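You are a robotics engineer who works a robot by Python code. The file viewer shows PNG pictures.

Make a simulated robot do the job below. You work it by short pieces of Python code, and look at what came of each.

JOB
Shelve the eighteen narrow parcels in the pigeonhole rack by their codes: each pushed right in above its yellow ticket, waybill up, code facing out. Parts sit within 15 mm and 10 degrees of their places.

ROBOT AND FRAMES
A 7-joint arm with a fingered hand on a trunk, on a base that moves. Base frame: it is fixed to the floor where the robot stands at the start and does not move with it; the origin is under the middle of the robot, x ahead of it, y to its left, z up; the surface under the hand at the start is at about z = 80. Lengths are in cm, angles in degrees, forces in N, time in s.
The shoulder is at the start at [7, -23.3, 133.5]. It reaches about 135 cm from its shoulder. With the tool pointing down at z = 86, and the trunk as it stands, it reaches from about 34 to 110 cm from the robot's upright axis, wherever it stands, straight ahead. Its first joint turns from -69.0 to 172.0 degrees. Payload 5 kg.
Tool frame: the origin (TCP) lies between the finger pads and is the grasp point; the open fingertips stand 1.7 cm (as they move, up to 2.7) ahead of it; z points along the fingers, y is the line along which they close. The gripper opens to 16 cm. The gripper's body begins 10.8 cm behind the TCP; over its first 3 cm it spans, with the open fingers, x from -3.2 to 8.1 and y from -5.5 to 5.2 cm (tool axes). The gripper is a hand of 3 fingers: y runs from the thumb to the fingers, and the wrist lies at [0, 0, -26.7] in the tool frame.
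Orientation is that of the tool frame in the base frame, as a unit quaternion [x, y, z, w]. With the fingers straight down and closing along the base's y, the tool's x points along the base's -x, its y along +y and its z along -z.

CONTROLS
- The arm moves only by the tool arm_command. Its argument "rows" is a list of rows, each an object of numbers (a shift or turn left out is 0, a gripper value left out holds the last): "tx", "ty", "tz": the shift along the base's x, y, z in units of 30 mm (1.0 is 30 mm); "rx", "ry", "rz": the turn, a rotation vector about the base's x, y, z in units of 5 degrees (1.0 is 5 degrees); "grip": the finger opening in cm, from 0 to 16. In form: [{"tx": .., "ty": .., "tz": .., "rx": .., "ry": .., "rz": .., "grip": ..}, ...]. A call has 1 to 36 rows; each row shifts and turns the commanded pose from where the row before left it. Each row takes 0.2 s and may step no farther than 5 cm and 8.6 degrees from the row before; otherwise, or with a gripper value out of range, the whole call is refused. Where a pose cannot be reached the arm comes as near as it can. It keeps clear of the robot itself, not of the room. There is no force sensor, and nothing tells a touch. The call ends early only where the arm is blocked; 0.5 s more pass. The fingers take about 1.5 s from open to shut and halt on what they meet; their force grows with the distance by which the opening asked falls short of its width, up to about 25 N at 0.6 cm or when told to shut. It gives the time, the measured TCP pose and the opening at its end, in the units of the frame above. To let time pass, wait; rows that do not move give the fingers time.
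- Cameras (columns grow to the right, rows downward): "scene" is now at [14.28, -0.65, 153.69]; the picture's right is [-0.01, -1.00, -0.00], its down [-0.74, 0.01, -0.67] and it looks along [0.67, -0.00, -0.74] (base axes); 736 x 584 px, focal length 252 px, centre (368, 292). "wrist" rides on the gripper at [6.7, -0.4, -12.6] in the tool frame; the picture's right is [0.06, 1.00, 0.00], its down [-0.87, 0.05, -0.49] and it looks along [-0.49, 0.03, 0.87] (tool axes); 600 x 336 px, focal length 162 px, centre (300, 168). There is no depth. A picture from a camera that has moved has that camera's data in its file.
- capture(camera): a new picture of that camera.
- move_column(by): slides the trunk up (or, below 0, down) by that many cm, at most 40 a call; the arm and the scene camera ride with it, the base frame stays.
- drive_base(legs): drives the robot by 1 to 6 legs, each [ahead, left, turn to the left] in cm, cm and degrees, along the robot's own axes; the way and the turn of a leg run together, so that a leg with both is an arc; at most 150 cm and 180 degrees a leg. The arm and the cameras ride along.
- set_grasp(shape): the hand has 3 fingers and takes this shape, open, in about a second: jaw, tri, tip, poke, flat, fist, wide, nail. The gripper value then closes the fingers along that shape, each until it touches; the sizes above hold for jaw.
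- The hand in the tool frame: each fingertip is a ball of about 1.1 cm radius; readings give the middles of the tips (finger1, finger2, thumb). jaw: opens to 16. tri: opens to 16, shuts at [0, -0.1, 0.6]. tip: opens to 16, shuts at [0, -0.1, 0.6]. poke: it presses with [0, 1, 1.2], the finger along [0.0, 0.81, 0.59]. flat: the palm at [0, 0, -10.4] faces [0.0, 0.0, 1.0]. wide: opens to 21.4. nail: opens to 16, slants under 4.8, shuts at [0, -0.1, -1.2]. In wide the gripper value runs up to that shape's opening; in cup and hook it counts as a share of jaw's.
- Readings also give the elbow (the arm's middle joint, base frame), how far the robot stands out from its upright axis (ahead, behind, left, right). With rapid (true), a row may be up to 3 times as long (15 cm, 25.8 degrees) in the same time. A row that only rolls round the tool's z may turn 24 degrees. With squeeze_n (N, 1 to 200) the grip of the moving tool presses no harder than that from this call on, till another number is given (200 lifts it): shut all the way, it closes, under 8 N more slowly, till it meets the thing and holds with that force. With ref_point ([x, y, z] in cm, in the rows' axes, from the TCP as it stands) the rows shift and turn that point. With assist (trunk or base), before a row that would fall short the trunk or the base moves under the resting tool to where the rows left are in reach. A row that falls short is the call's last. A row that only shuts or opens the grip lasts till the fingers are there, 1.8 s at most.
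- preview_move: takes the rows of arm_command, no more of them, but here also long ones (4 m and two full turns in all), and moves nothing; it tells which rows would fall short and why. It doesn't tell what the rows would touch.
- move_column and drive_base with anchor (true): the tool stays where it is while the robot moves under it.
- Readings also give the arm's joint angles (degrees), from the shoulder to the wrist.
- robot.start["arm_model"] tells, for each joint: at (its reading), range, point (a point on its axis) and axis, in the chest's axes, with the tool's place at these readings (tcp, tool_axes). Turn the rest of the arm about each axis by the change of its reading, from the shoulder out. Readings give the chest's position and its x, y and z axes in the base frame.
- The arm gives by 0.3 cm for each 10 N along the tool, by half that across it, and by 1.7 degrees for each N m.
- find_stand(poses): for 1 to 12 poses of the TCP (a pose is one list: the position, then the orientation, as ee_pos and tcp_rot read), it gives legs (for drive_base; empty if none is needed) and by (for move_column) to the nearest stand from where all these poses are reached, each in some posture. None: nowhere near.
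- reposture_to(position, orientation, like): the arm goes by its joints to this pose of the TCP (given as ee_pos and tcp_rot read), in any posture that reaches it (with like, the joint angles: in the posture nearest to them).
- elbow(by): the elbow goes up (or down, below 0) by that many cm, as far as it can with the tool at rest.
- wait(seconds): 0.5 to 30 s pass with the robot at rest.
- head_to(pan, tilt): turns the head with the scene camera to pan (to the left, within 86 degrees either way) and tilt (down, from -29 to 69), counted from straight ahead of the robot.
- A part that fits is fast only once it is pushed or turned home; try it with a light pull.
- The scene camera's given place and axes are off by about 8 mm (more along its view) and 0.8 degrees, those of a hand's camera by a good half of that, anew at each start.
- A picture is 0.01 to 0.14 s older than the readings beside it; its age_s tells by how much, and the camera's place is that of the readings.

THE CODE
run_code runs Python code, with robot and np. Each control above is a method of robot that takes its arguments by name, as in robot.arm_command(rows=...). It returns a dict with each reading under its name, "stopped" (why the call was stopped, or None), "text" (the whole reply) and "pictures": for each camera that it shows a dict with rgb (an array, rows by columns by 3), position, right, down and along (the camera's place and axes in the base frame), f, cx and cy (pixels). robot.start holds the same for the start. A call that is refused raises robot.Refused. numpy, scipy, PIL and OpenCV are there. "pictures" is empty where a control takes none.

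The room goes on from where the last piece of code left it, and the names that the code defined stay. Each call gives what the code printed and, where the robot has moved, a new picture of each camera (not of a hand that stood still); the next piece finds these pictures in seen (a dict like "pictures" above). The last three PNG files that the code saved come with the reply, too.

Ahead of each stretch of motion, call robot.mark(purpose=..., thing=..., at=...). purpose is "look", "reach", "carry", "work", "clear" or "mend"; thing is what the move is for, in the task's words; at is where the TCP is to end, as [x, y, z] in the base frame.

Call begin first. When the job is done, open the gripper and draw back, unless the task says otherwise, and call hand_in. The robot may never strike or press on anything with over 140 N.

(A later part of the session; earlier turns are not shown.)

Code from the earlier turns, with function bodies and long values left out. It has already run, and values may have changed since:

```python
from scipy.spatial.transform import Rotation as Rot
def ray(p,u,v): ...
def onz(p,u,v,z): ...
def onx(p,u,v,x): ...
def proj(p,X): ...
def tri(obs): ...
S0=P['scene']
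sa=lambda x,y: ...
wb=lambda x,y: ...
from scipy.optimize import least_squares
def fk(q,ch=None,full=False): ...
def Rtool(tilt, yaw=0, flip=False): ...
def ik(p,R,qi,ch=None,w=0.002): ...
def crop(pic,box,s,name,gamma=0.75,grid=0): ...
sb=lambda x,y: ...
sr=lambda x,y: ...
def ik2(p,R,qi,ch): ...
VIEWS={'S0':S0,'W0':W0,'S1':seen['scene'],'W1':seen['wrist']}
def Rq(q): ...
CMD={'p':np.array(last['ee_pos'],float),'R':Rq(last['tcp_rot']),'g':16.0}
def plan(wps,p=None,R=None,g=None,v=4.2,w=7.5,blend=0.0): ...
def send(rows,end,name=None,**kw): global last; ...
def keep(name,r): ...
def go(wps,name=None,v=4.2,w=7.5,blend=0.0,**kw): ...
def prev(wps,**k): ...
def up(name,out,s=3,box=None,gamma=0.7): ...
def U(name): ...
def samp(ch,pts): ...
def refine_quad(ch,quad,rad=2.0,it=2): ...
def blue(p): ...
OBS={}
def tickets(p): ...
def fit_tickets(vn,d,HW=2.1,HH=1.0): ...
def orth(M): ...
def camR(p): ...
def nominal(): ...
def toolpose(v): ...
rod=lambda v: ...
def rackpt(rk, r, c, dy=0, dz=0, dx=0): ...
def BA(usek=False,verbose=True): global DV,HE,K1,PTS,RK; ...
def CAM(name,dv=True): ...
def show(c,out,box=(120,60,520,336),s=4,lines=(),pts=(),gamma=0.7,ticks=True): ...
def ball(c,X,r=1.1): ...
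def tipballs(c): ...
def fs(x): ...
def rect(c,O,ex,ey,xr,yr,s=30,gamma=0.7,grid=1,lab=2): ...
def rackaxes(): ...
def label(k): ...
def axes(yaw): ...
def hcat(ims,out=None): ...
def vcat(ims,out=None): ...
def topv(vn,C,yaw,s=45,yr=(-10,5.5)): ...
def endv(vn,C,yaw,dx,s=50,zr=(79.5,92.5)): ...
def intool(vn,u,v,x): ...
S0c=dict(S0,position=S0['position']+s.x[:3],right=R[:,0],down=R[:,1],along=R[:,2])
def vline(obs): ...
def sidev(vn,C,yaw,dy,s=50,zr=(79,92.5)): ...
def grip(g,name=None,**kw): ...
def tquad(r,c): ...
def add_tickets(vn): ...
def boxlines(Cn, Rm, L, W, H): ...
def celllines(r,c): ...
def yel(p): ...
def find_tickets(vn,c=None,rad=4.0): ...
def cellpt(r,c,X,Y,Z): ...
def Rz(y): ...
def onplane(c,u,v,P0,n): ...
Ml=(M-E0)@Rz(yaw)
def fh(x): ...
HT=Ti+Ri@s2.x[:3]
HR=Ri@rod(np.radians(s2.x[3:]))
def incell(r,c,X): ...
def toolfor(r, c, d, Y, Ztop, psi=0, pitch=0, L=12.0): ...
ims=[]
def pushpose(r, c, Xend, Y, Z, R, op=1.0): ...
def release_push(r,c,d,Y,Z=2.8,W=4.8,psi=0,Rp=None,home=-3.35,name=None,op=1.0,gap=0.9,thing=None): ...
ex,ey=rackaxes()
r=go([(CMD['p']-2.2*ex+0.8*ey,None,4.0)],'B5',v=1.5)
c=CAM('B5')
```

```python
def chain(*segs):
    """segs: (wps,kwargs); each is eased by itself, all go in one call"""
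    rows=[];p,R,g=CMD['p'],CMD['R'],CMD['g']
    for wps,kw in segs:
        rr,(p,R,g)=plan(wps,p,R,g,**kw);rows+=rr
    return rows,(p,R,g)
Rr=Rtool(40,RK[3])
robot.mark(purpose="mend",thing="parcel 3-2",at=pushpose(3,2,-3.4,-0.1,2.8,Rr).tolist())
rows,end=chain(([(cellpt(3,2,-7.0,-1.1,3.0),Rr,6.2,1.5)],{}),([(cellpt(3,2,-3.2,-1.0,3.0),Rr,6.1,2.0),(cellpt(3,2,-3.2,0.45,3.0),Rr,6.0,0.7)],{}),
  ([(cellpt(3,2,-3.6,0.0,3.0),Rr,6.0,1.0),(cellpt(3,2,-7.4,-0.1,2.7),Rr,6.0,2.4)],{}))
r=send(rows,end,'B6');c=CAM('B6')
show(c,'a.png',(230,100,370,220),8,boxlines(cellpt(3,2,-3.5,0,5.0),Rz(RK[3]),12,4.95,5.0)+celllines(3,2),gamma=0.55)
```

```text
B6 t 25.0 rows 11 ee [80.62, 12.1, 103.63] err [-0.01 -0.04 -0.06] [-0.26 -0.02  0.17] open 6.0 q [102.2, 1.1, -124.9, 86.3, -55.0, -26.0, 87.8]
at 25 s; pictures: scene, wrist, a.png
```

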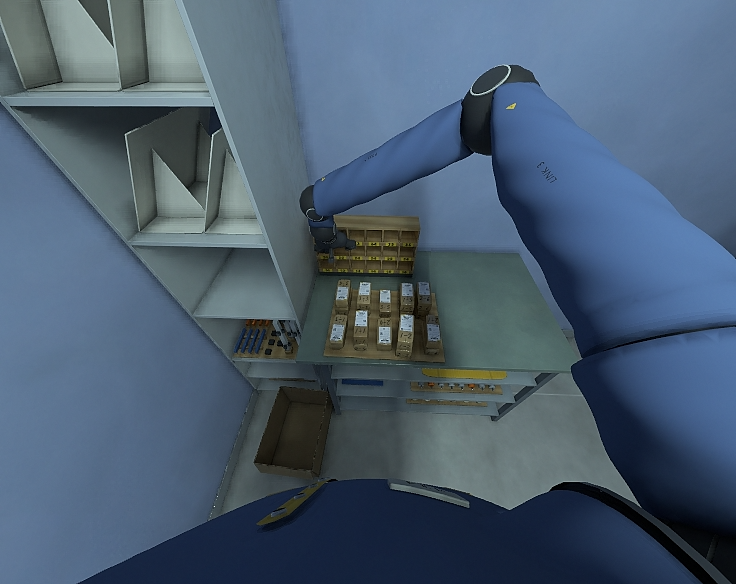

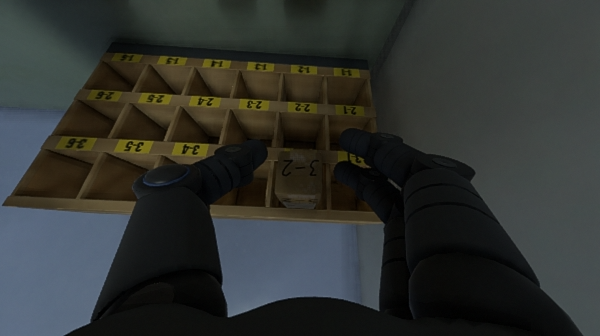

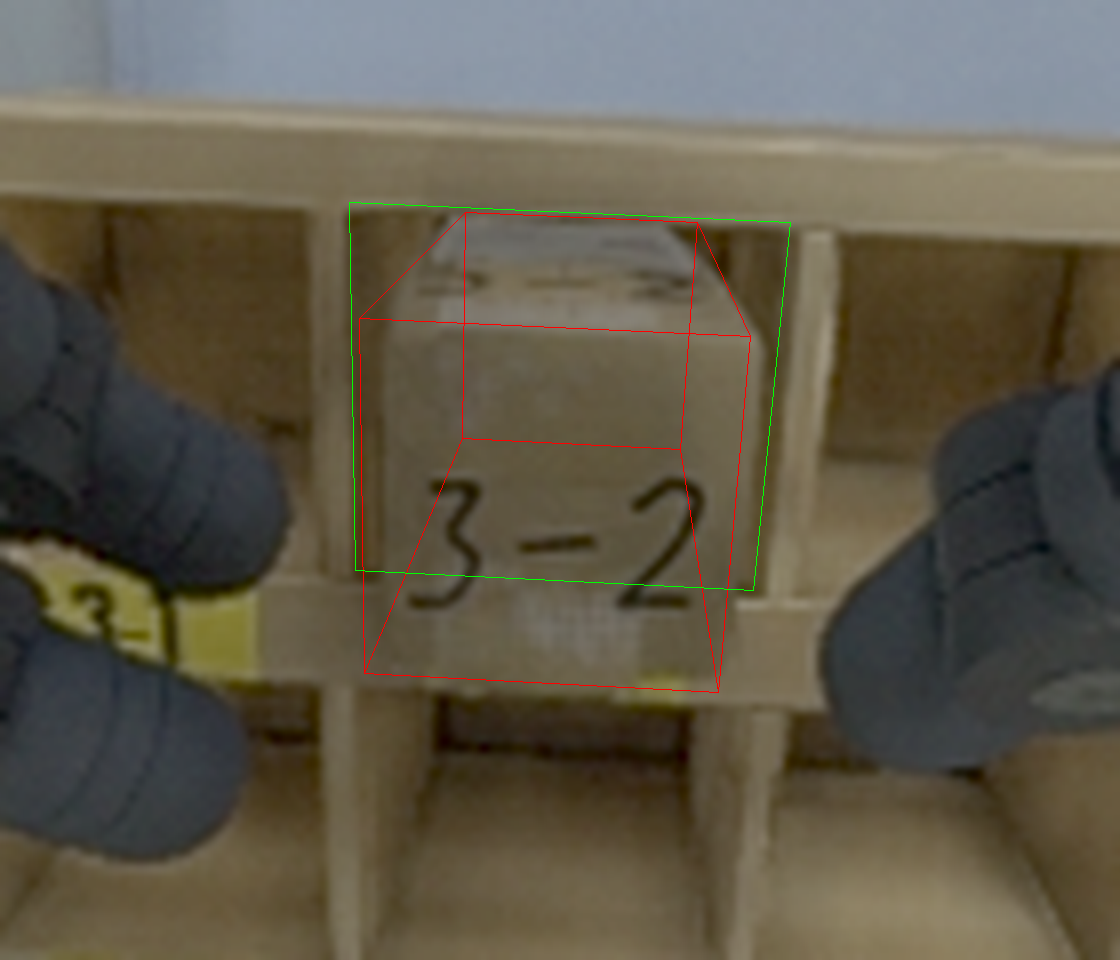

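```python
add_tickets('B6');BA(verbose=False);c=CAM('B6')
f6=np.array([(519,547),(595,541),(618,602),(410,601)])/8+[230,100]
def fe(x):
    X=cellpt(3,2,x[0],x[1],5.0)+Ml[4:]@Rz(RK[3]+3.5).T;return (proj(c,X)-f6).ravel()
s3=least_squares(fe,[-3.5,0]);print('end X,Y',s3.x,s3.fun)
VIEWS['S2']=seen['scene']
def SC(p):
    # scene camera with its mounting error taken out
    R0=camR(S0);dR=R0.T@camR(S0c);dt=R0.T@(S0c['position']-S0['position']);R=camR(p)@dR
    return dict(p,position=p['position']+camR(p)@dt,right=R[:,0],down=R[:,1],along=R[:,2])
show(SC(seen['scene']),'a.png',(315,272,450,365),11,gamma=0.7)
```

```text
B6 {(1, 1): (0.7, -0.0), (1, 2): (0.6, -0.1), (1, 3): (0.5, -0.2), (1, 4): (0.4, -0.2), (1, 5): (0.2, -0.2), (1, 6): (0.3, -0.3), (2, 1): (0.8, 0.1), (2, 2): (0.6, 0.0), (2, 3): (0.5, 0.1), (2, 4): (0.4, -0.1), (2, 5): (0.2, -0.1), (2, 6): (-0.0, -0.2), (3, 4): (0.2, -0.1), (3, 5): (0.1, 0.0), (3, 6): (-0.1, -0.1)}
end X,Y [-3.18 -0.23] [ 0.04  0.3  -0.21 -0.26 -0.2   0.04  0.36  0.05]
at 25 s; pictures: a.png
```

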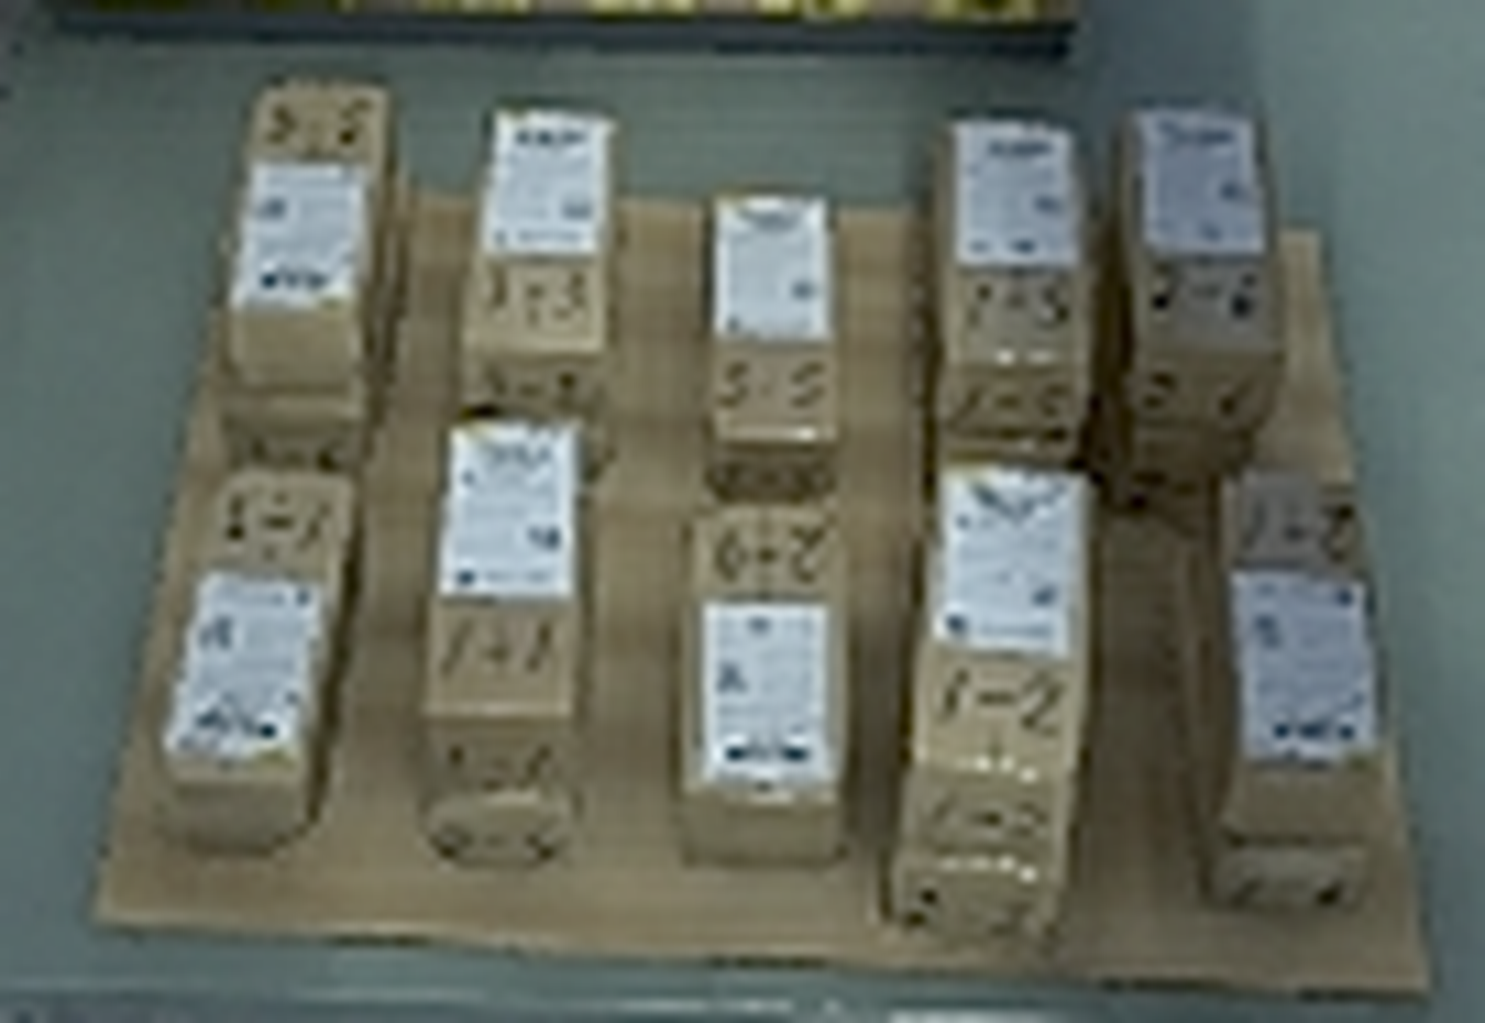

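```python
def hand_spheres(w):
    I=lambda xs,ys:np.interp(w,xs,ys);S=[]
    def link(a,b,ra,rb,n):
        for t in np.linspace(0,1,n): S.append(np.r_[np.array(a)*(1-t)+np.array(b)*t,ra*(1-t)+rb*t])
    W_=[0,4.76,7.5,9.8,16]
    for x in (1.5,-1.5):
        tip=[x,w/2+1.03,0.57];dip=[x,I(W_,[3.2,5.3,6.5,7.28,8.4]),I(W_,[-1.0,-1.25,-1.35,-1.64,-2.24])];pip=[x,I(W_,[5.0,6.26,6.95,7.2,7.0]),I(W_,[-5.0,-5.34,-5.57,-5.8,-6.1])]
        link(tip,dip,1.0,1.1,5);link(dip,pip,1.1,1.3,6);link(pip,[x,3.7,-11],1.3,1.5,6)
    tip=[0,-w/2-1.1,0.45];dip=[0,-I(W_,[2.3,4.27,5.56,6.32,7.94]),-2.1];pip=[0,-I(W_,[5.0,6.4,7.03,7.5,7.0]),I(W_,[-5.2,-5.55,-5.84,-6.1,-5.8])]
    link(tip,dip,1.15,1.2,5);link(dip,pip,1.2,1.35,6);link(pip,[0,-3.5,-11],1.35,1.5,6)
    for x in (-1.7,1.7):
        for y in (-3.7,-1.2,1.2,3.7):
            for z in (-12.2,-15): S.append([x,y,z,1.9])
    for x in (5,7):
        for z in (-11.9,-13.6): S.append([x,-0.4,z,1.4])
    for z,r_ in ((-19,3.4),(-23,4.5),(-27,4.7),(-31,4.7)): S.append([0,0,z,r_])
    return np.array(S)
def sdbox(X,box):
    Cn,yaw,half=box;q=np.abs((X-Cn)@Rz2(yaw))-half
    return np.linalg.norm(np.maximum(q,0),axis=1)+np.minimum(q.max(1),0)
def Rz2(y):
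    a=np.radians(y);c,s=np.cos(a),np.sin(a);return np.array([[c,-s,0],[s,c,0],[0,0,1]])
def clear(p,R,w,boxes,S=None,detail=False):
    S=hand_spheres(w) if S is None else S;X=p+S[:,:3]@R.T
    d={k:(sdbox(X,b)-S[:,3]) for k,b in boxes.items()}
    if detail: return sorted([(round(float(v.min()),2),k,int(v.argmin())) for k,v in d.items()])[:4]
    return min(v.min() for v in d.values())
# code: x, y, heading from the coded end to the nose, top, bottom, width
PAR={'1-3':[53.6,11.7,176.5,86.2,81.05,5.2],'1-1':[53.75,2.5,-2.2,90.2,85.8,4.95],'2-5':[52.9,2.6,-2,85.8,81.05,5.1],'2-4':[53.1,-6.05,177.5,86.0,81.05,5.3],
'1-2':[51.0,-13.7,-8.8,91.3,86.2,5.2],'2-2':[50.6,-13.2,-7,86.2,81.05,5.2],'2-1':[52.3,-23.6,178,89.4,85.0,5.0],'1-6':[51.5,-22.8,-2,85.0,81.05,5.0],
'3-4':[70.2,10.3,178.5,90.3,85.8,5.0],'3-6':[69.4,10.2,-2,85.8,81.05,5.0],'3-3':[69.8,1.55,-4.2,89.3,85.2,5.1],'1-4':[69.4,1.3,-3,85.2,81.05,5.0],'3-5':[68.9,-7.3,-2.7,85.15,81.05,4.8],
'1-5':[68.6,-16.0,-5,89.7,85.3,5.4],'3-1':[68.2,-15.5,176,85.3,81.05,5.1],'2-6':[68.3,-22.9,-4.8,90.2,85.5,5.3],'2-3':[67.8,-22.6,-4,85.5,81.05,5.1]}
SHELVED={'3-2':(0.0,3.5,5.0,4.95)}
def pbox(v): return (np.array([v[0],v[1],(v[3]+v[4])/2]),v[2],np.array([6,v[5]/2,(v[3]-v[4])/2]))
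def sbox(k,v): return (cellpt(int(k[0]),int(k[2]),2.55,v[0],v[2]/2),RK[3]+v[1],np.array([6,v[3]/2,v[2]/2]))
def fixed():
    return {'rack':(rackpt(RK,2,3.5,dx=4.6,dz=2.4),RK[3],np.array([4.5,22.3,13.8])),'table':(np.array([75,-25,76.05]),0,np.array([31,52,5.])),'panel':(np.array([89.1,28.3-0.9+5,120]),-1.8,np.array([30,5,60.]))}
def world(skip=(),par=None,sh=None):
    par=PAR if par is None else par;sh=SHELVED if sh is None else sh
    B=fixed();B.update({k:pbox(v) for k,v in par.items() if k not in skip});B.update({'s'+k:sbox(k,v) for k,v in sh.items() if k not in skip});return B
def grasp_rel(tilt,H,flip,m=0.8):
    # TCP in the parcel's frame (origin: middle of the coded end's top edge)
    t=np.radians(tilt);al=m+1.5*np.cos(t)-0.57*np.sin(t);lead=1.5*np.sin(t)-0.57*np.cos(t);trail=-1.5*np.sin(t)-0.57*np.cos(t)
    z=max(-0.9-lead,-H+1.25-trail)
    return np.array([al,0,z]),Rtool(tilt,0,flip)
def best_insert(k,H,W,tilt,flip,B,d=6.6,m=0.8,ret=False):
    r,c=int(k[0]),int(k[2]);g,Rg=grasp_rel(tilt,H,flip,m);S=hand_spheres(W+0.5);best=(-9,)
    for psi in np.arange(-7,7.1,1.75):
        lo=-3.28+0.2+W/2/np.cos(np.radians(psi));sl=d*np.tan(np.radians(psi))
        for Y in np.linspace(max(lo,lo-sl),min(-lo,-lo-sl),3) if max(lo,lo-sl)<=min(-lo,-lo-sl) else []:
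            Rp=Rz2(RK[3]+psi);E=cellpt(r,c,0,Y,H)+Rp[:,0]*(d-12);cl=clear(E+Rp@g,Rp@Rg,0,B,S)
            if min(cl,0.5)-0.01*abs(psi)-0.02*abs(Y)>best[0]: best=(min(cl,0.5)-0.01*abs(psi)-0.02*abs(Y),round(float(cl),2),float(psi),round(float(Y),2))
    return best[1:]
for tilt in (15,25,40,50):
    for nm,sh in [('finger side',{'2-2':(0,0,4.7,5.1)}),('thumb side',{'2-4':(0,0,4.7,5.1)}),('both',{'2-2':(0,0,4.7,5.1),'2-4':(0,0,4.7,5.1)}),('both, set apart',{'2-2':(0.6,0,4.7,5.1),'2-4':(-0.6,0,4.7,5.1)})]:
        print(tilt,nm,best_insert('2-3',4.7,5.1,tilt,False,world(par={},sh=sh),6.5,0.7))
for fl in (0,1):
    for tilt in (20,40): print('col 1',fl,tilt,best_insert('3-1',4.5,5.1,tilt,fl,world(par={},sh={}),6.6),best_insert('3-1',4.5,5.1,tilt,fl,world(par={}),6.5))
```

```text
15 finger side (-0.51, 7.0, -0.51)
15 thumb side (0.46, -7.0, 0.51)
15 both (-0.79, -1.75, -0.33)
15 both, set apart (-0.48, -1.75, -0.33)
25 finger side (-0.53, 7.0, -0.51)
25 thumb side (0.49, -5.25, 0.52)
25 both (-0.8, -1.75, -0.33)
25 both, set apart (-0.39, 0.0, -0.53)
40 finger side (-0.32, 7.0, -0.51)
40 thumb side (0.53, -3.5, 0.53)
40 both (-0.77, 3.5, -0.2)
40 both, set apart (-0.37, 1.75, -0.53)
50 finger side (0.14, 7.0, -0.51)
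50 thumb side (0.61, -3.5, 0.53)
50 both (-0.59, 0.0, -0.53)
50 both, set apart (-0.12, 3.5, -0.2)
col 1 0 20 (0.88, 0.0, -0.53) (-0.11, -1.75, 0.1)
col 1 0 40 (0.89, 0.0, -0.53) (0.14, 1.75, 0.33)
col 1 1 20 (0.75, 0.0, -0.53) (-0.72, -3.5, 0.53)
col 1 1 40 (0.73, 0.0, -0.53) (-0.66, -5.25, 0.08)
at 25 s; pictures: none, as the robot has not moved
```

```python
def pickpose(v,tilt,flip,m=0.8):
    g,Rg=grasp_rel(tilt,v[3]-v[4],flip,m);Rp=Rz2(v[2]);E=np.array([v[0],v[1],v[3]])-6*Rp[:,0];return E+Rp@g,Rp@Rg
above={'2-5':'1-1','2-2':'1-2','1-6':'2-1','3-6':'3-4','1-4':'3-3','3-1':'1-5','2-3':'2-6'}
below={v:k for k,v in above.items()}
for k,v in PAR.items():
    for flip in (0,1):
        s_=''
        for tilt in (15,30,45):
            p,R=pickpose(v,tilt,flip);S=hand_spheres(v[5]+0.7);X=p+S[:,:3]@R.T
            d={j:(sdbox(X,b)-S[:,3]).min() for j,b in world(skip=(k,above.get(k),below.get(k))).items()}
            s_+=' | %d: '%tilt+' '.join('%s(%.1f)'%(j,x) for j,x in d.items() if x<0.1)
        print(k,'R' if abs(v[2])>90 else ' ','NF'[flip],s_)
```

```text
1-3 R N  | 15: 1-1(-1.1) 2-5(-0.3) | 30: 1-1(-1.1) 2-5(-0.4) | 45: 1-1(-1.1) 2-5(-0.1) 3-4(-3.2) 3-3(-0.5) s3-2(-0.1)
1-3 R F  | 15: 1-1(-1.0) | 30: 1-1(-1.0) | 45: 1-1(-0.2) 3-4(-0.1) s3-2(-0.1)
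1-1   N  | 15:  | 30:  | 45: 
1-1   F  | 15:  | 30:  | 45: 
2-5   N  | 15: 1-3(-0.2) | 30: 1-3(-0.2) 2-4(0.1) | 45: 1-3(-0.2) 2-4(0.1)
2-5   F  | 15: 2-4(-0.8) | 30: 2-4(-0.6) | 45: 2-4(-0.8)
2-4 R N  | 15: 1-1(-1.5) 1-2(-2.0) 2-2(-1.0) | 30: 1-1(-1.1) 1-2(-1.4) 2-2(-1.0) 1-5(-0.0) | 45: 1-1(-0.3) 1-2(-1.1) 2-2(-1.0) 3-3(-0.5) 1-5(-1.0)
2-4 R F  | 15: 1-1(-1.4) 2-5(-0.6) 1-2(-0.9) 2-2(-0.5) | 30: 1-1(-1.6) 2-5(-0.4) 1-2(0.0) 2-2(-0.3) | 45: 1-1(-1.4) 2-5(-0.4) 2-2(-0.1) 3-3(-1.3) 1-5(-0.6)
1-2   N  | 15:  | 30:  | 45: 
1-2   F  | 15:  | 30:  | 45: 
2-2   N  | 15: 2-4(-1.0) | 30: 2-4(-1.1) | 45: 2-4(-1.1)
2-2   F  | 15: 2-4(-1.1) | 30: 2-4(-1.0) | 45: 2-4(-0.9)
2-1 R N  | 15:  | 30:  | 45: 2-6(-0.3)
2-1 R F  | 15: 1-2(-0.3) | 30: 1-2(-0.5) | 45: 1-2(-0.2) 1-5(-0.3)
1-6   N  | 15: 1-2(-1.0) | 30: 1-2(-0.8) 2-2(0.1) | 45: 1-2(-0.6)
1-6   F  | 15: 1-2(-1.0) | 30: 1-2(-0.8) | 45: 1-2(0.0)
3-4 R N  | 15: s3-2(-1.2) | 30: rack(-2.1) 3-3(-0.3) s3-2(-2.7) | 45: rack(-7.4) 3-3(-0.1) s3-2(-4.9)
3-4 R F  | 15:  | 30: rack(-2.1) s3-2(-2.7) | 45: rack(-7.4) s3-2(-4.9)
3-6   N  | 15: 3-3(-1.3) | 30: 3-3(-0.4) | 45: 1-1(-1.3)
3-6   F  | 15: 3-3(-1.4) 1-4(-0.2) | 30: 1-1(-0.9) 3-3(-1.5) 1-4(-0.3) | 45: 1-1(-1.5) 3-3(-1.1) 1-4(-0.1)
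3-3   N  | 15: 3-4(-1.1) | 30: 3-4(-0.9) | 45: 1-1(-0.2) 3-4(-0.9)
3-3   F  | 15:  | 30: 3-4(-0.3) | 45: 3-4(-0.3)
1-4   N  | 15: 3-4(-1.4) 3-6(-0.6) | 30: 1-1(-0.8) 3-4(-1.3) 3-6(-0.7) | 45: 1-3(-0.2) 1-1(-3.1) 2-5(0.0) 3-4(-0.8) 3-6(-0.5)
1-4   F  | 15: 3-4(-1.6) 3-5(-0.5) | 30: 3-4(-0.4) 3-5(-0.6) | 45: 1-1(-0.9) 2-4(-0.6) 3-6(-0.1) 3-5(-0.4)
3-5   N  | 15: 3-3(-1.1) 1-4(-0.6) 1-5(-1.7) 3-1(0.1) | 30: 1-1(-0.2) 3-3(-1.2) 1-4(-0.5) 1-5(-0.9) 3-1(-0.1) | 45: 1-1(-1.0) 2-5(-0.1) 2-4(-0.2) 1-2(-0.7) 3-3(-0.6) 1-4(-0.4) 1-5(-0.2) 3-1(-0.5)
3-5   F  | 15: 3-3(-1.0) 1-5(-1.7) 3-1(-1.1) | 30: 1-2(0.0) 3-3(-0.3) 1-5(-1.8) 3-1(-1.2) | 45: 1-1(-0.6) 1-2(-1.0) 1-5(-1.4) 3-1(-0.8)
1-5   N  | 15: 2-6(-1.4) | 30: 2-6(-1.6) | 45: 1-2(-1.1) 2-6(-1.4)
1-5   F  | 15: 2-6(-1.5) | 30: 2-6(-1.6) | 45: 2-1(0.0) 2-6(-1.8)
3-1 R N  | 15: 2-6(-2.7) 2-3(-1.6) | 30: rack(-3.6) 2-6(-2.7) 2-3(-1.3) | 45: rack(-8.8) 3-5(-0.1) 2-6(-2.3) 2-3(-1.3)
3-1 R F  | 15: 3-5(-0.8) 2-6(-2.4) 2-3(-1.0) | 30: rack(-3.6) 3-5(-0.9) 2-6(-2.0) 2-3(-1.2) | 45: rack(-8.8) 3-5(-0.7) 2-6(-1.3) 2-3(-1.3)
2-6   N  | 15: 1-5(-1.3) | 30: 1-5(-1.7) | 45: 1-5(-1.5)
2-6   F  | 15: 1-5(-1.2) | 30: 1-5(-1.2) | 45: 1-5(-1.4)
2-3   N  | 15: 1-5(-3.0) 3-1(-1.3) | 30: 1-2(0.0) 1-5(-2.8) 3-1(-1.3) | 45: 1-2(-1.6) 2-1(-2.1) 1-5(-1.8) 3-1(-1.3)
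2-3   F  | 15: 1-5(-2.3) 3-1(-0.9) | 30: 2-1(-0.1) 1-5(-1.7) 3-1(-1.0) | 45: 1-2(-1.0) 2-1(-1.0) 1-5(-0.9) 3-1(-1.2)
at 25 s; pictures: none, as the robot has not moved
```

```python
LL,LW=3.58,2.15
def label_edges(c,Cn,Rm,rad):
    """edge points of the waybill found in picture c: list of (model point, model tangent, pixel)"""
    Bc=blue(c);a=c['rgb'].astype(float);sat=(a[...,0]-a[...,2])/(a[...,0]+a[...,2]+5);out=[]
    E=[((x,LW),(1,0),(0,1)) for x in np.linspace(-3.2,2.6,14)]+[((x,-LW),(1,0),(0,-1)) for x in np.linspace(-3.2,3.1,14)]+[((-LL,y),(0,1),(-1,0)) for y in np.linspace(-1.8,1.8,12)]+[((LL,y),(0,1),(1,0)) for y in np.linspace(-1.8,0.5,8)]
    o=np.arange(-rad,rad+.01,0.1)
    for m,t,n in E:
        m=np.r_[m,0.];t=np.r_[t,0.];n=np.r_[n,0.];X=Cn+Rm@m
        if (X-c['position'])@c['along']<2: continue
        u=proj(c,X);tt=proj(c,X+0.1*Rm@t)-u;tt/=np.linalg.norm(tt);nn=np.array([tt[1],-tt[0]])
        if nn@(proj(c,X+0.1*Rm@n)-u)<0: nn=-nn
        if u.min()<rad+2 or u[0]>2*c['cx']-rad-2 or u[1]>2*c['cy']-rad-2: continue
        pts=u+o[:,None]*nn;g=sum(samp(Bc,pts-0.7*nn+s*tt)-samp(Bc,pts+0.7*nn+s*tt) for s in (-.7,0,.7))/3
        g=g*(samp(sat,pts-1.5*nn)<0.1)*np.where(samp(sat,pts+1.5*nn)>0.04,1,0.3)
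        j=g.argmax();ins=samp(Bc,pts[j:j+1]-1.3*nn)[0]
        if g[j]<0.22*ins or ins<45 or j in (0,len(o)-1): continue
        w=np.clip(g-0.6*g[j],0,None)*(np.abs(o-o[j])<1.2);out.append((m,t,u+nn*(w@o)/w.sum()))
    return out
def edge_res(c,Cn,Rm,E):
    m=np.array([e[0] for e in E]);t=np.array([e[1] for e in E]);uv=np.array([e[2] for e in E])
    u=proj(c,Cn+m@Rm.T);tt=proj(c,Cn+(m+0.1*t)@Rm.T)-u;tt/=np.linalg.norm(tt,axis=1)[:,None]
    return (uv-u)[:,0]*tt[:,1]-(uv-u)[:,1]*tt[:,0]
def fit_label(views,Cn,yaw,rads=(4,2,1.2),sz=0.5):
    x0=np.r_[Cn,yaw];x=x0.copy();cs=[CAM(v) if isinstance(v,str) else v for v in views]
    for rad in rads:
        Es=[label_edges(c,x[:3],Rz2(x[3]),max(1.2,min(rad,rad*20/np.linalg.norm(x[:3]-c['position'])))) for c in cs]
        f=lambda x:np.r_[np.concatenate([edge_res(c,x[:3],Rz2(x[3]),E) for c,E in zip(cs,Es) if len(E)>3])/0.4,(x[2]-x0[2])/sz]
        s=least_squares(f,x,loss='cauchy');x=s.x
    print('label',x,'pts',[len(E) for E in Es],'med res',[round(float(np.median(np.abs(edge_res(c,x[:3],Rz2(x[3]),E)))),2) if len(E)>3 else None for c,E in zip(cs,Es)])
    return x[:3],x[3]
def lab_of(v): return np.array([v[0],v[1],v[3]])+2.0*Rz2(v[2])[:,0],v[2]
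for k,vs in [('3-3',['W0','A1','A2','B2']),('3-4',['W0','W1','A2','B2']),('1-1',['W0','A1','A2','A3']),('1-2',['W0','A1','A2','A3']),('2-4',['W0','A1','A2','A3']),('3-5',['W0','A1','A2','B2']),('1-5',['W0','W1','A1','A2']),('2-6',['W0','W1','A1','A2']),('2-1',['W0','W1','A1','A2'])]:
    print(k,end=' ');Cn,yw=fit_label(vs,*lab_of(PAR[k]));ce=Cn-2.0*Rz2(yw)[:,0];PAR[k][:4]=[ce[0],ce[1],yw,Cn[2]]
def Rt(tilt,yaw=0,roll=0): return Rtool(tilt,yaw)@Rz2(roll)
def check(wps,B,held=None,n=4,**kw):
    rows,_=plan(wps,**kw);p=CMD['p'].copy() if kw.get('p') is None else np.array(kw['p']);R=CMD['R'].copy() if kw.get('R') is None else kw['R'];worst={}
    for i,rw in enumerate(rows):
        for j in range(n):
            p=p+3*np.array([rw['tx'],rw['ty'],rw['tz']])/n;R=rod(np.radians(5*np.array([rw['rx'],rw['ry'],rw['rz']])/n))@R
            S=hand_spheres(rw['grip'] if held is None else held[2]);X=p+S[:,:3]@R.T;rad=S[:,3]
            if held is not None:
                T,Rh,W,H=held;g=np.array([[x,y,z] for x in (0,3,6,9,12) for y in (-W/2,0,W/2) for z in (0,-H/2,-H)]);Xp=p+(T+g@Rh.T)@R.T
            for k,b in B.items():
                d=(sdbox(X,b)-rad).min()
                if d<worst.get(k,(9,))[0]: worst[k]=(round(float(d),2),i)
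                if held is not None:
                    d=sdbox(Xp,b).min()
                    if d<worst.get('P'+k,(9,))[0]: worst['P'+k]=(round(float(d),2),i)
    print('rows',len(rows),'clearance',sorted([(v,k) for k,v in worst.items()])[:6])
G,Rg=pickpose(PAR['3-3'],40,1);yw=PAR['3-3'][2]
wps=[(CMD['p']+[-6,-2,0.5],Rt(40,RK[3],-25),None),((70,5,101),Rt(40,-3,-100),None),(G+[-1.2,0,6],Rt(40,yw,-180),6.2)]
check(wps,world(),w=8.2);prev(wps,w=8.2)
```

```text
3-3 label [71.5   1.35 89.25 -4.14] pts [48, 35, 45, 22] med res [0.22, 0.09, 0.1, 0.31]
3-4 label [ 68.04  10.3   90.26 177.72] pts [35, 34, 41, 16] med res [0.14, 0.18, 0.15, 0.1]
1-1 label [55.6   2.46 90.25 -2.46] pts [48, 48, 48, 38] med res [0.16, 0.14, 0.16, 0.1]
1-2 label [ 52.78 -13.99  91.22  -9.03] pts [48, 48, 48, 40] med res [0.16, 0.15, 0.21, 0.11]
2-4 label [ 51.    -6.15  86.   177.25] pts [48, 48, 48, 48] med res [0.16, 0.23, 0.22, 0.19]
3-5 label [70.88 -7.39 85.07 -2.6 ] pts [48, 46, 42, 12] med res [0.21, 0.14, 0.12, 0.12]
1-5 label [ 70.33 -16.23  89.82  -5.12] pts [48, 40, 37, 29] med res [0.09, 0.11, 0.09, 0.17]
2-6 label [ 70.06 -22.92  90.77  -5.24] pts [40, 39, 37, 17] med res [0.13, 0.09, 0.09, 0.06]
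2-1 label [ 49.78 -23.54  89.34 174.48] pts [38, 45, 34, 34] med res [0.14, 0.2, 0.25, 0.1]
rows 23 clearance [((2.15, 0), 's3-2'), ((2.63, 22), '3-3'), ((2.64, 22), '3-4'), ((3.49, 22), '1-1'), ((5.3, 0), 'rack'), ((6.39, 22), '1-4')]
23 every row is in reach
fingertips at the last pose, as now bent (base frame): [[65.1, -2.3, 94.3], [62.8, -2.1, 92.4], [64.5, 6.0, 93.5]]
at 25 s; pictures: scene, wrist
```

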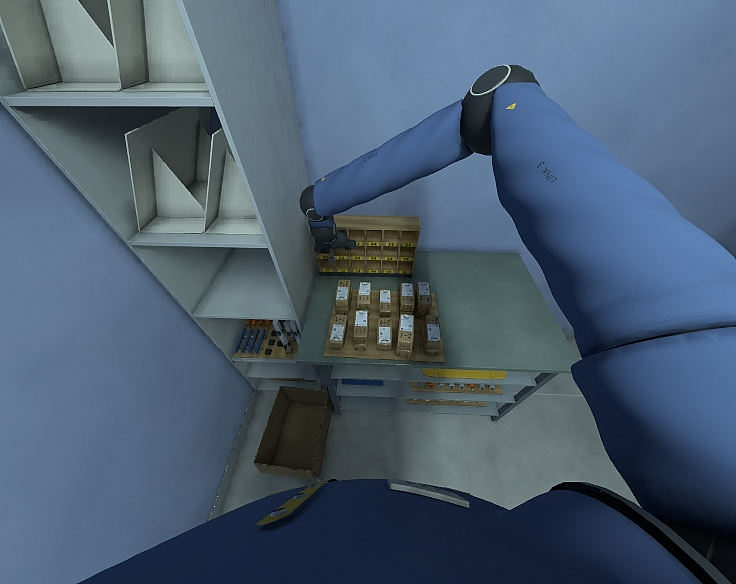

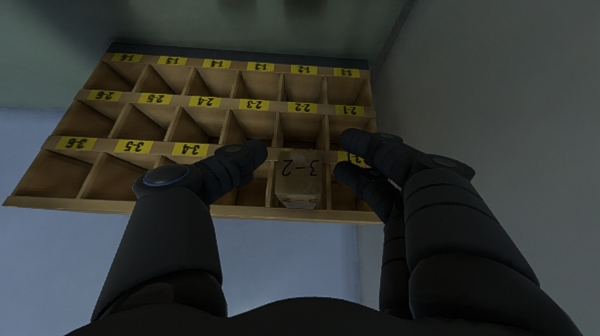

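```python
robot.mark(purpose="reach",thing="parcel 3-3",at=G.tolist())
r=go(wps,'C0',w=8.2)
def CF(name):
    # the same camera, not turned over (for the rolled hand)
    c=CAM(name);return dict(c,rgb=c['rgb'][::-1,::-1].copy(),right=-c['right'],down=-c['down'])
add_tickets('C0')
print(CAM('C0')['tp']-CMD['p'])
for k in ['3-3','3-4','3-5']:
    print(k,PAR[k]);fit_label(['C0'],*lab_of(PAR[k]),sz=5)
show(CF('C0'),'a.png',(100,0,500,336),4,gamma=0.6,lines=sum([boxlines(np.array([v[0],v[1],v[3]])-6*Rz2(v[2])[:,0],Rz2(v[2]),12,v[5],0.01) for v in [PAR['3-3'],PAR['3-4'],PAR['3-5']]],[]))
```

```text
C0 t 30.1 rows 23 ee [63.77, 1.82, 93.87] err [-0.13  0.    0.02] [ 0.22 -0.03  0.19] open 6.14 q [96.6, 9.1, -127.6, 109.0, -62.3, -44.4, -75.9] 
C0 {(1, 1): (-0.3, 0.5), (1, 2): (-0.4, 0.5), (1, 3): (-0.5, 0.4), (1, 4): (-0.6, 0.4), (1, 5): (-0.7, 0.3), (1, 6): (-0.7, 0.2)}
[-0.03  0.02 -0.  ]
3-3 [np.float64(69.50530161049893), np.float64(1.496673987413476), np.float64(-4.139899228150264), np.float64(89.25167773027094), 85.2, 5.1]
label [71.7   1.24 88.98 -4.11] pts [48] med res [0.08]
3-4 [np.float64(70.03915614337437), np.float64(10.215671926459933), np.float64(177.71865700387085), np.float64(90.26163115455599), 85.8, 5.0]
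label [ 68.29  10.39  89.93 177.52] pts [35] med res [0.08]
3-5 [np.float64(68.88528504885169), np.float64(-7.302264569764971), np.float64(-2.6037231515009447), np.float64(85.0658690885743), 81.05, 4.8]
label [71.1  -7.61 84.76 -2.6 ] pts [26] med res [0.11]
at 30 s; pictures: scene, wrist, a.png
```

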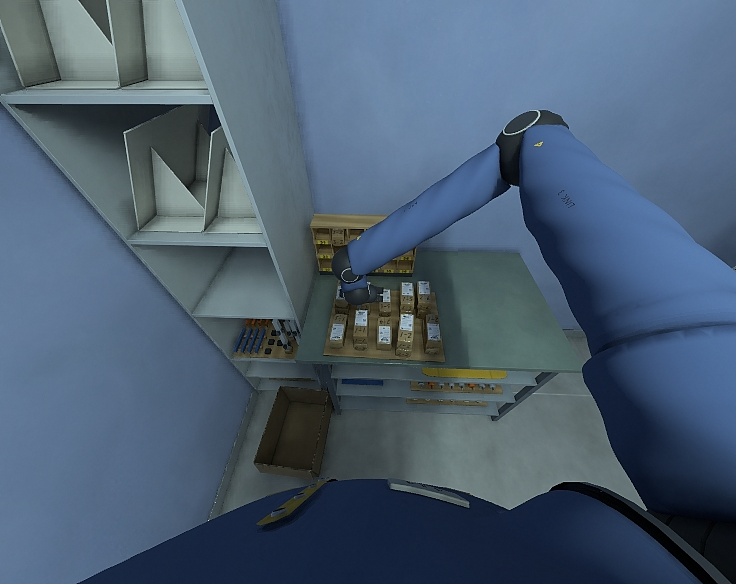

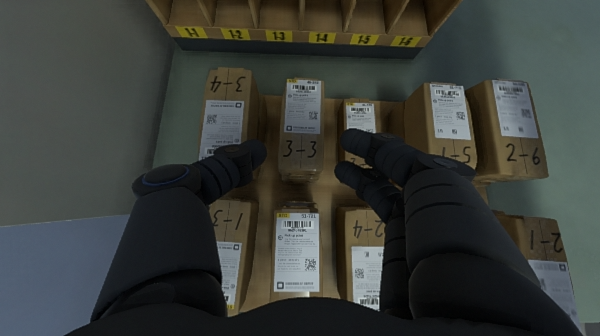

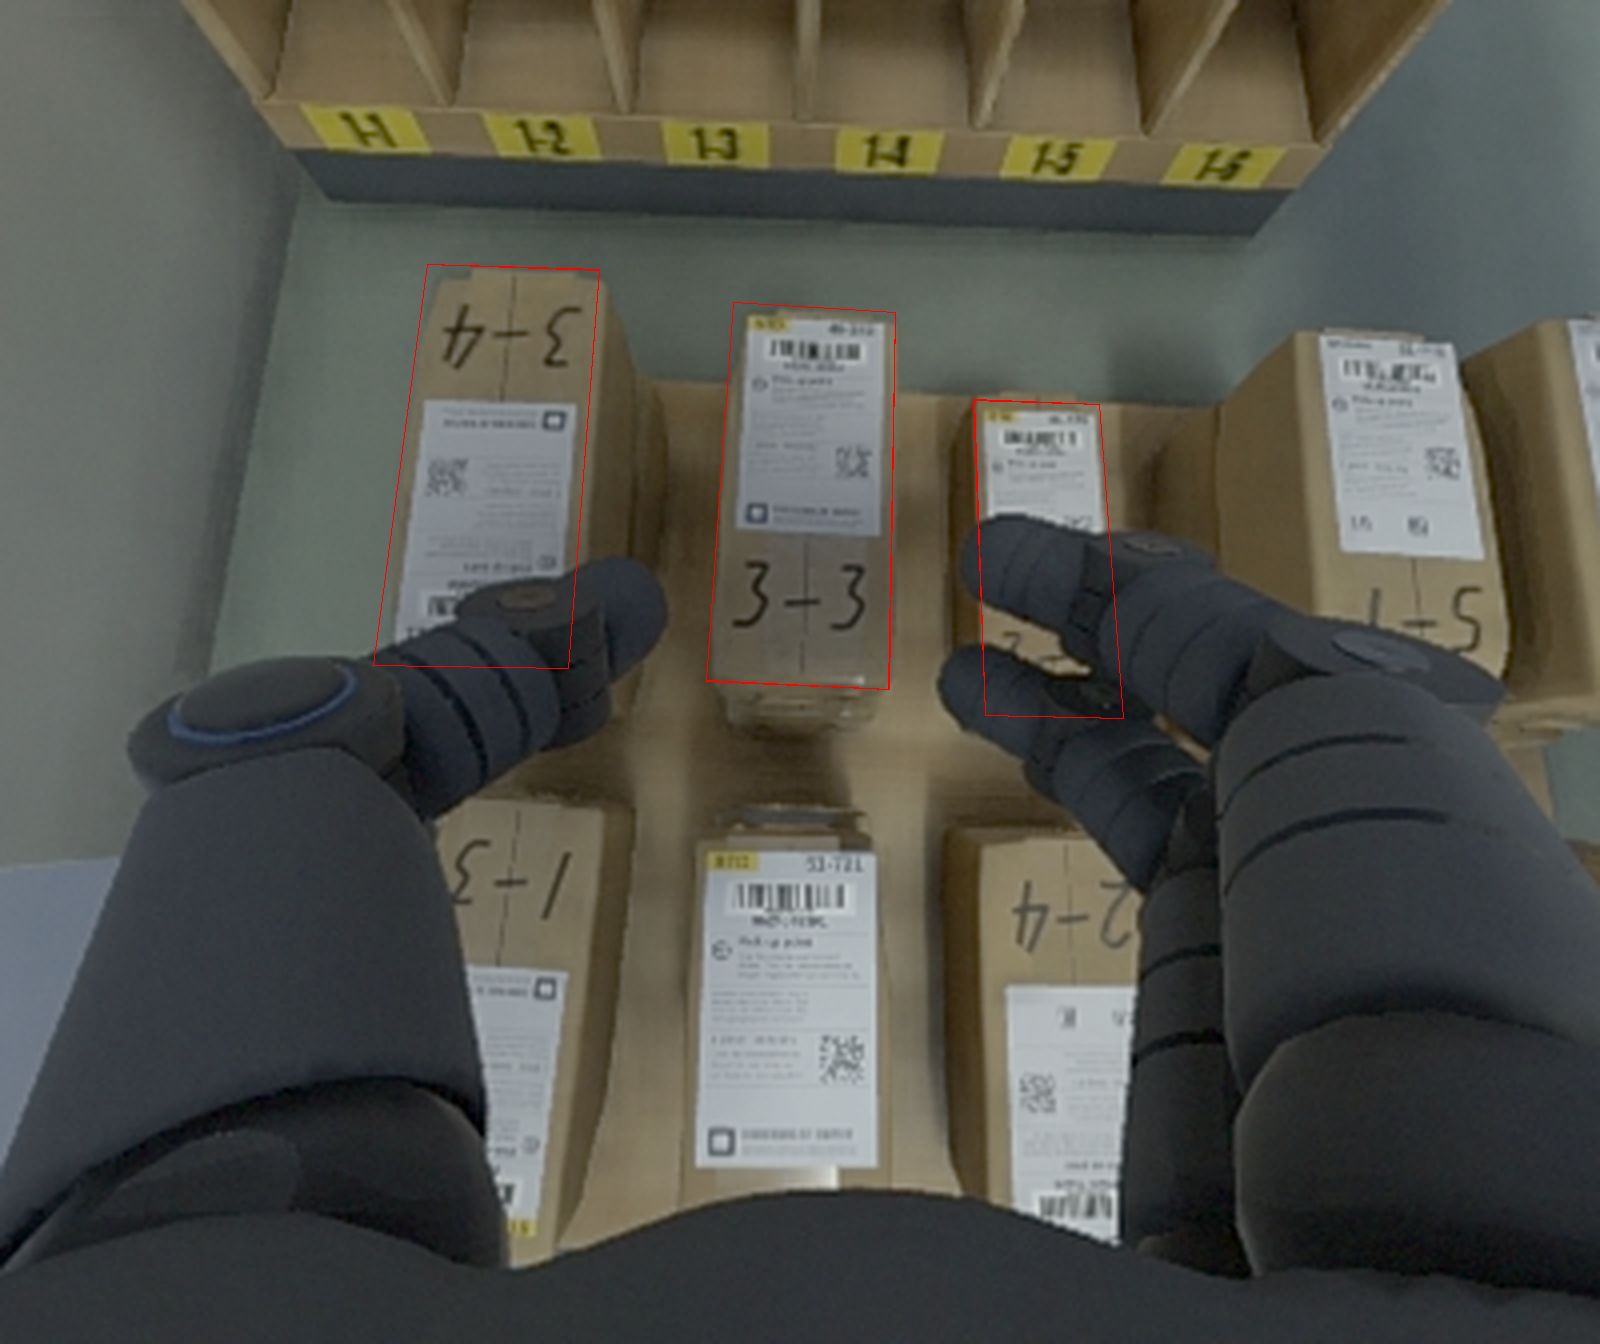

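```python
LL,LW=3.52,2.12
c=CAM('C0')
for k in ['3-3','1-1']:
    q=proj(c,np.array([PTS[k+'c%d'%i] for i in range(4)]));q2=refine_quad(blue(c),q,2.5);print(k,(q2-q).round(1).tolist())
    for i in range(4): OBS[('C0',k+'c%d'%i)]=q2[i]
BA()
def upd(k,vs,**kw):
    print(k,end=' ');Cn,yw=fit_label(vs,*lab_of(PAR[k]),**kw);ce=Cn-2.0*Rz2(yw)[:,0];PAR[k][:4]=[float(ce[0]),float(ce[1]),float(yw),float(Cn[2])];return Cn,yw
for k,vs in [('3-3',['A1','A2','B2','C0']),('3-4',['W0','A2','B2','C0']),('1-1',['A1','A2','A3','C0']),('2-4',['A1','A2','A3','C0']),('3-5',['A1','A2','B2','C0']),('1-5',['W0','A1','A2','C0']),('2-6',['W0','A1','A2','C0'])]: upd(k,vs);fit_label(['C0'],*lab_of(PAR[k]),sz=5)
def topv(vn,C,yaw,s=45,yr=(-10,5.5)):
    a,b=axes(yaw);return rect(CAM(vn) if isinstance(vn,str) else vn,C,-b,a,(-4,4),yr,s,gamma=0.6,lab=1)
hcat([topv('C0',*lab_of(PAR[k]),s=50) for k in ['3-3','3-4','1-1','1-5']],'a.png')
C,yaw=lab_of(PAR['3-3'])
hcat([endv(v,C,yaw,-8.0,zr=(80,91)) for v in ['A1','A2']]+[sidev('A1',C,yaw,-2.55,s=40,zr=(80,91))],'b.png')
```

```text
3-3 [[-2.2, 1.0], [0.1, 0.3], [0.1, 0.5], [-0.8, -1.4]]
1-1 [[-0.9, 0.8], [-0.1, 0.4], [-0.7, -2.4], [-1.4, 0.4]]
HE [-0.69 -0.05  0.24  0.03 -0.29  0.5 ] [0.05 0.04 0.1  0.06 0.08 0.07]
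RK [87.57  0.96 91.96 -2.49  7.29  7.98] [0.1  0.05 0.09 0.11 0.02 0.02] k1 4.6164501162983704e-08 rms px 0.26934622900012584 cost 106.18941715823671
A1 [-0.03  0.   -0.03  0.03  0.01 -0.04]
A2 [-0.04 -0.07  0.05 -0.02  0.02  0.01]
A3 [-0.03  0.01 -0.05  0.03  0.    0.  ]
B0 [ 0.03  0.02 -0.04 -0.01  0.08 -0.05]
B2 [ 0.06  0.    0.02 -0.02  0.    0.01]
B3 [-0.01  0.03  0.02  0.01  0.    0.  ]
B4 [ 0.06  0.02  0.03 -0.01 -0.03  0.08]
B5 [ 0.01 -0.08  0.03  0.    0.02 -0.03]
B6 [-0.04  0.06  0.05  0.05  0.   -0.02]
C0 [ 0.    0.03  0.02 -0.01  0.1   0.04]
W0 [-0.1  -0.03 -0.07 -0.03 -0.    0.03]
W1 [ 0.01 -0.03 -0.1  -0.03  0.01 -0.03]
3-3 label [71.54  1.31 89.22 -4.02] pts [35, 45, 23, 48] med res [0.19, 0.18, 0.07, 0.1]
label [71.53  1.31 89.25 -4.03] pts [48] med res [0.08]
3-4 label [ 68.1   10.29  90.25 177.81] pts [35, 41, 16, 35] med res [0.16, 0.16, 0.14, 0.14]
label [ 68.18  10.33  90.18 177.53] pts [35] med res [0.09]
1-1 label [55.56  2.44 90.23 -2.42] pts [48, 48, 38, 45] med res [0.23, 0.12, 0.18, 0.09]
label [55.6   2.43 90.3  -2.48] pts [45] med res [0.11]
2-4 label [ 50.97  -6.17  86.02 177.28] pts [48, 48, 48, 25] med res [0.08, 0.07, 0.12, 0.11]
label [ 50.96  -6.19  86.02 177.13] pts [25] med res [0.06]
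3-5 label [70.91 -7.41 85.08 -2.36] pts [47, 42, 12, 26] med res [0.19, 0.21, 0.11, 0.12]
label [70.95 -7.42 85.09 -2.49] pts [26] med res [0.11]
1-5 label [ 70.33 -16.26  89.77  -4.82] pts [48, 37, 29, 42] med res [0.13, 0.16, 0.19, 0.1]
label [ 70.38 -16.33  89.7   -4.77] pts [43] med res [0.09]
2-6 label [ 70.04 -22.95  90.76  -5.23] pts [40, 37, 17, 39] med res [0.15, 0.09, 0.09, 0.08]
label [ 70.08 -23.    90.73  -5.21] pts [39] med res [0.06]
at 30 s; pictures: a.png, b.png
```

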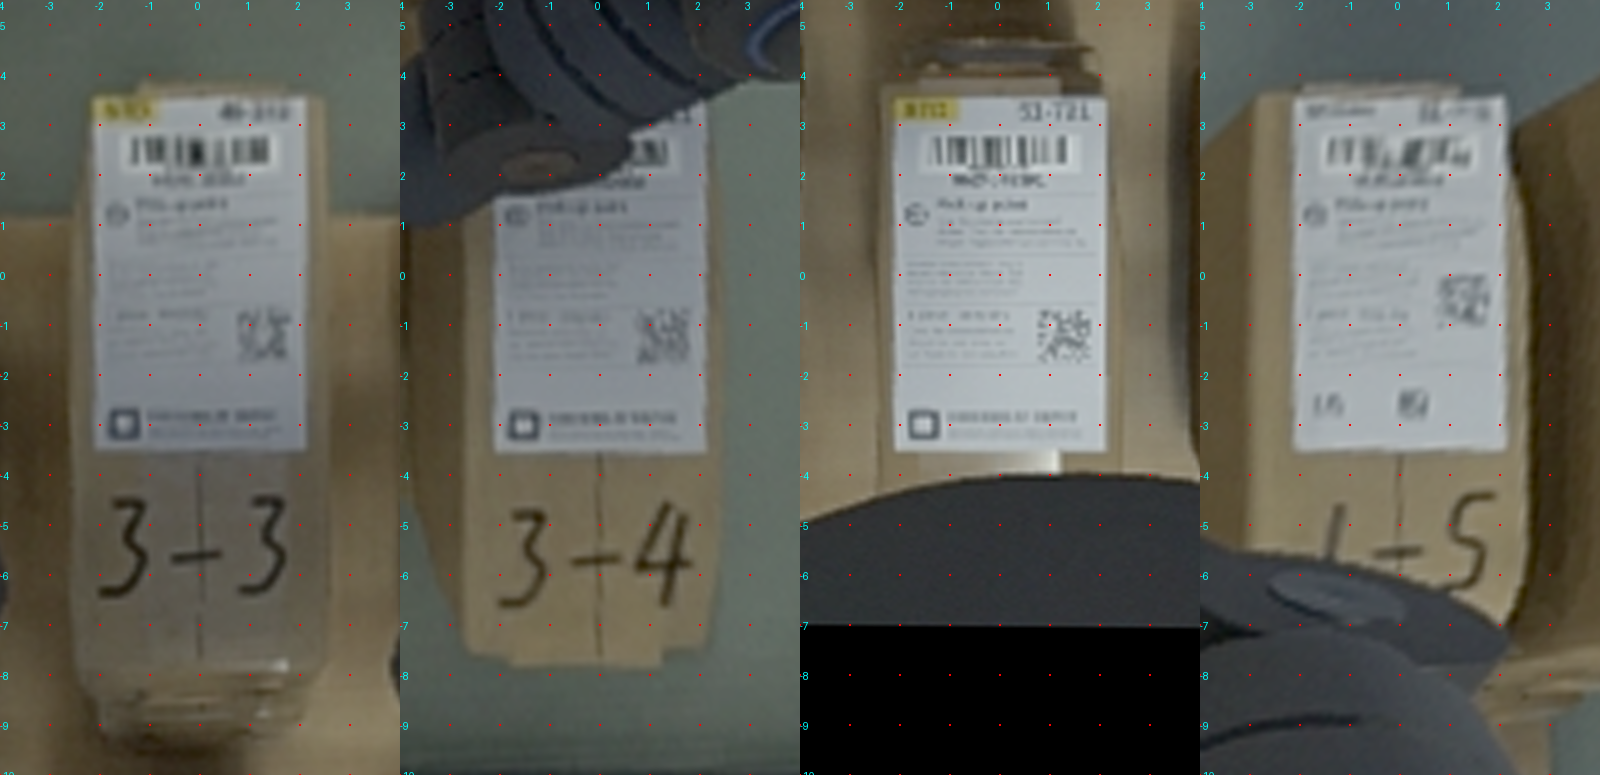

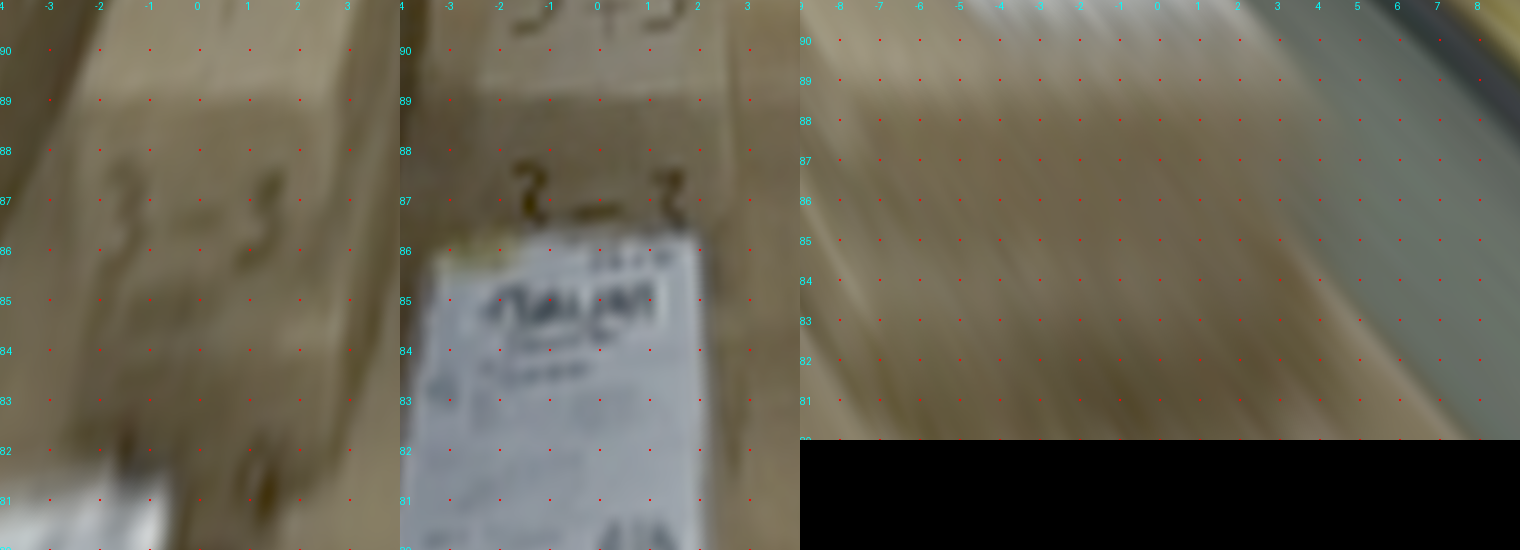

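```python
for k in [('C0','3-3c0'),('C0','3-3c3'),('C0','1-1c2'),('C0','1-1c3'),('C0','1-1c0')]: OBS.pop(k)
LP=11.85
SHELVED['3-2']=(0.15,3.5,5.0,4.95)
def sbox(k,v): return (cellpt(int(k[0]),int(k[2]),2.6,v[0],v[2]/2),RK[3]+v[1],np.array([5.9,v[3]/2,v[2]/2]))
def toolfor(r,c,d,Y,Ztop,psi=0,pitch=0):
    Rp=Rz2(RK[3]+psi)@Rot.from_euler('y',pitch,degrees=True).as_matrix()
    E=cellpt(r,c,0,Y,Ztop)+Rp[:,0]*(d-LP);R=Rp@HR.T
    return E-R@HT,R
def set_hold(k,G,Rg):
    global HT,HR
    v=PAR[k];Rp=Rz2(v[2]);E=np.array([v[0],v[1],v[3]])-6*Rp[:,0];HT=Rg.T@(E-G);HR=Rg.T@Rp
def opt_insert(k,H,W,ds=(7.3,7.1,6.9,6.7,6.5,6.3),need=0.25,wall=0.25,gap=0.6,psis=(0,1.5,-1.5,3,-3,4.5,-4.5,6,-6)):
    r,c=int(k[0]),int(k[2]);B=world(skip=(k,));S=hand_spheres(W+gap);out=[]
    for d in ds:
        best=None
        for psi in psis:
            lo=-3.28+wall+W/2/np.cos(np.radians(psi));sl=d*np.tan(np.radians(psi));a,b=max(lo,lo-sl),min(-lo,-lo-sl)
            if a>b: continue
            for Y in np.linspace(a,b,7):
                p,R=toolfor(r,c,d,Y,H,psi);cl=clear(p,R,0,B,S);sc=min(cl,need)-0.008*abs(psi)-0.03*abs(Y)
                if best is None or sc>best[0]: best=(sc,d,psi,round(float(Y),2),round(float(cl),2))
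        out.append(best[1:])
    print('d,psi,Y,clear',out);return out
k='3-3';PAR[k][4]=85.1;v=PAR[k];H=v[3]-v[4];W=v[5]
G,Rg=pickpose(v,40,1,m=0.85);a,b=axes(v[2]);set_hold(k,G,Rg)
opt_insert(k,H,W)
wps=[(G+[-1.6,0,2.2]-0.3*b,Rg,6.0,2.5),(G-0.25*b,Rg,5.95,1.3)]
check(wps,world(skip=('1-4',)))
```

```text
d,psi,Y,clear [(7.3, 6, -0.41, 0.09), (7.1, 6, -0.47, 0.23), (6.9, 6, -0.4, 0.27), (6.7, 4.5, -0.47, 0.3), (6.5, 3, -0.48, 0.26), (6.3, 3, -0.37, 0.26)]
rows 5 clearance [((-0.21, 4), '3-4'), ((0.04, 2), '3-3'), ((1.42, 4), '3-5'), ((1.65, 4), '3-6'), ((2.61, 2), '1-1'), ((2.86, 4), '2-4')]
at 30 s; pictures: none, as the robot has not moved
```

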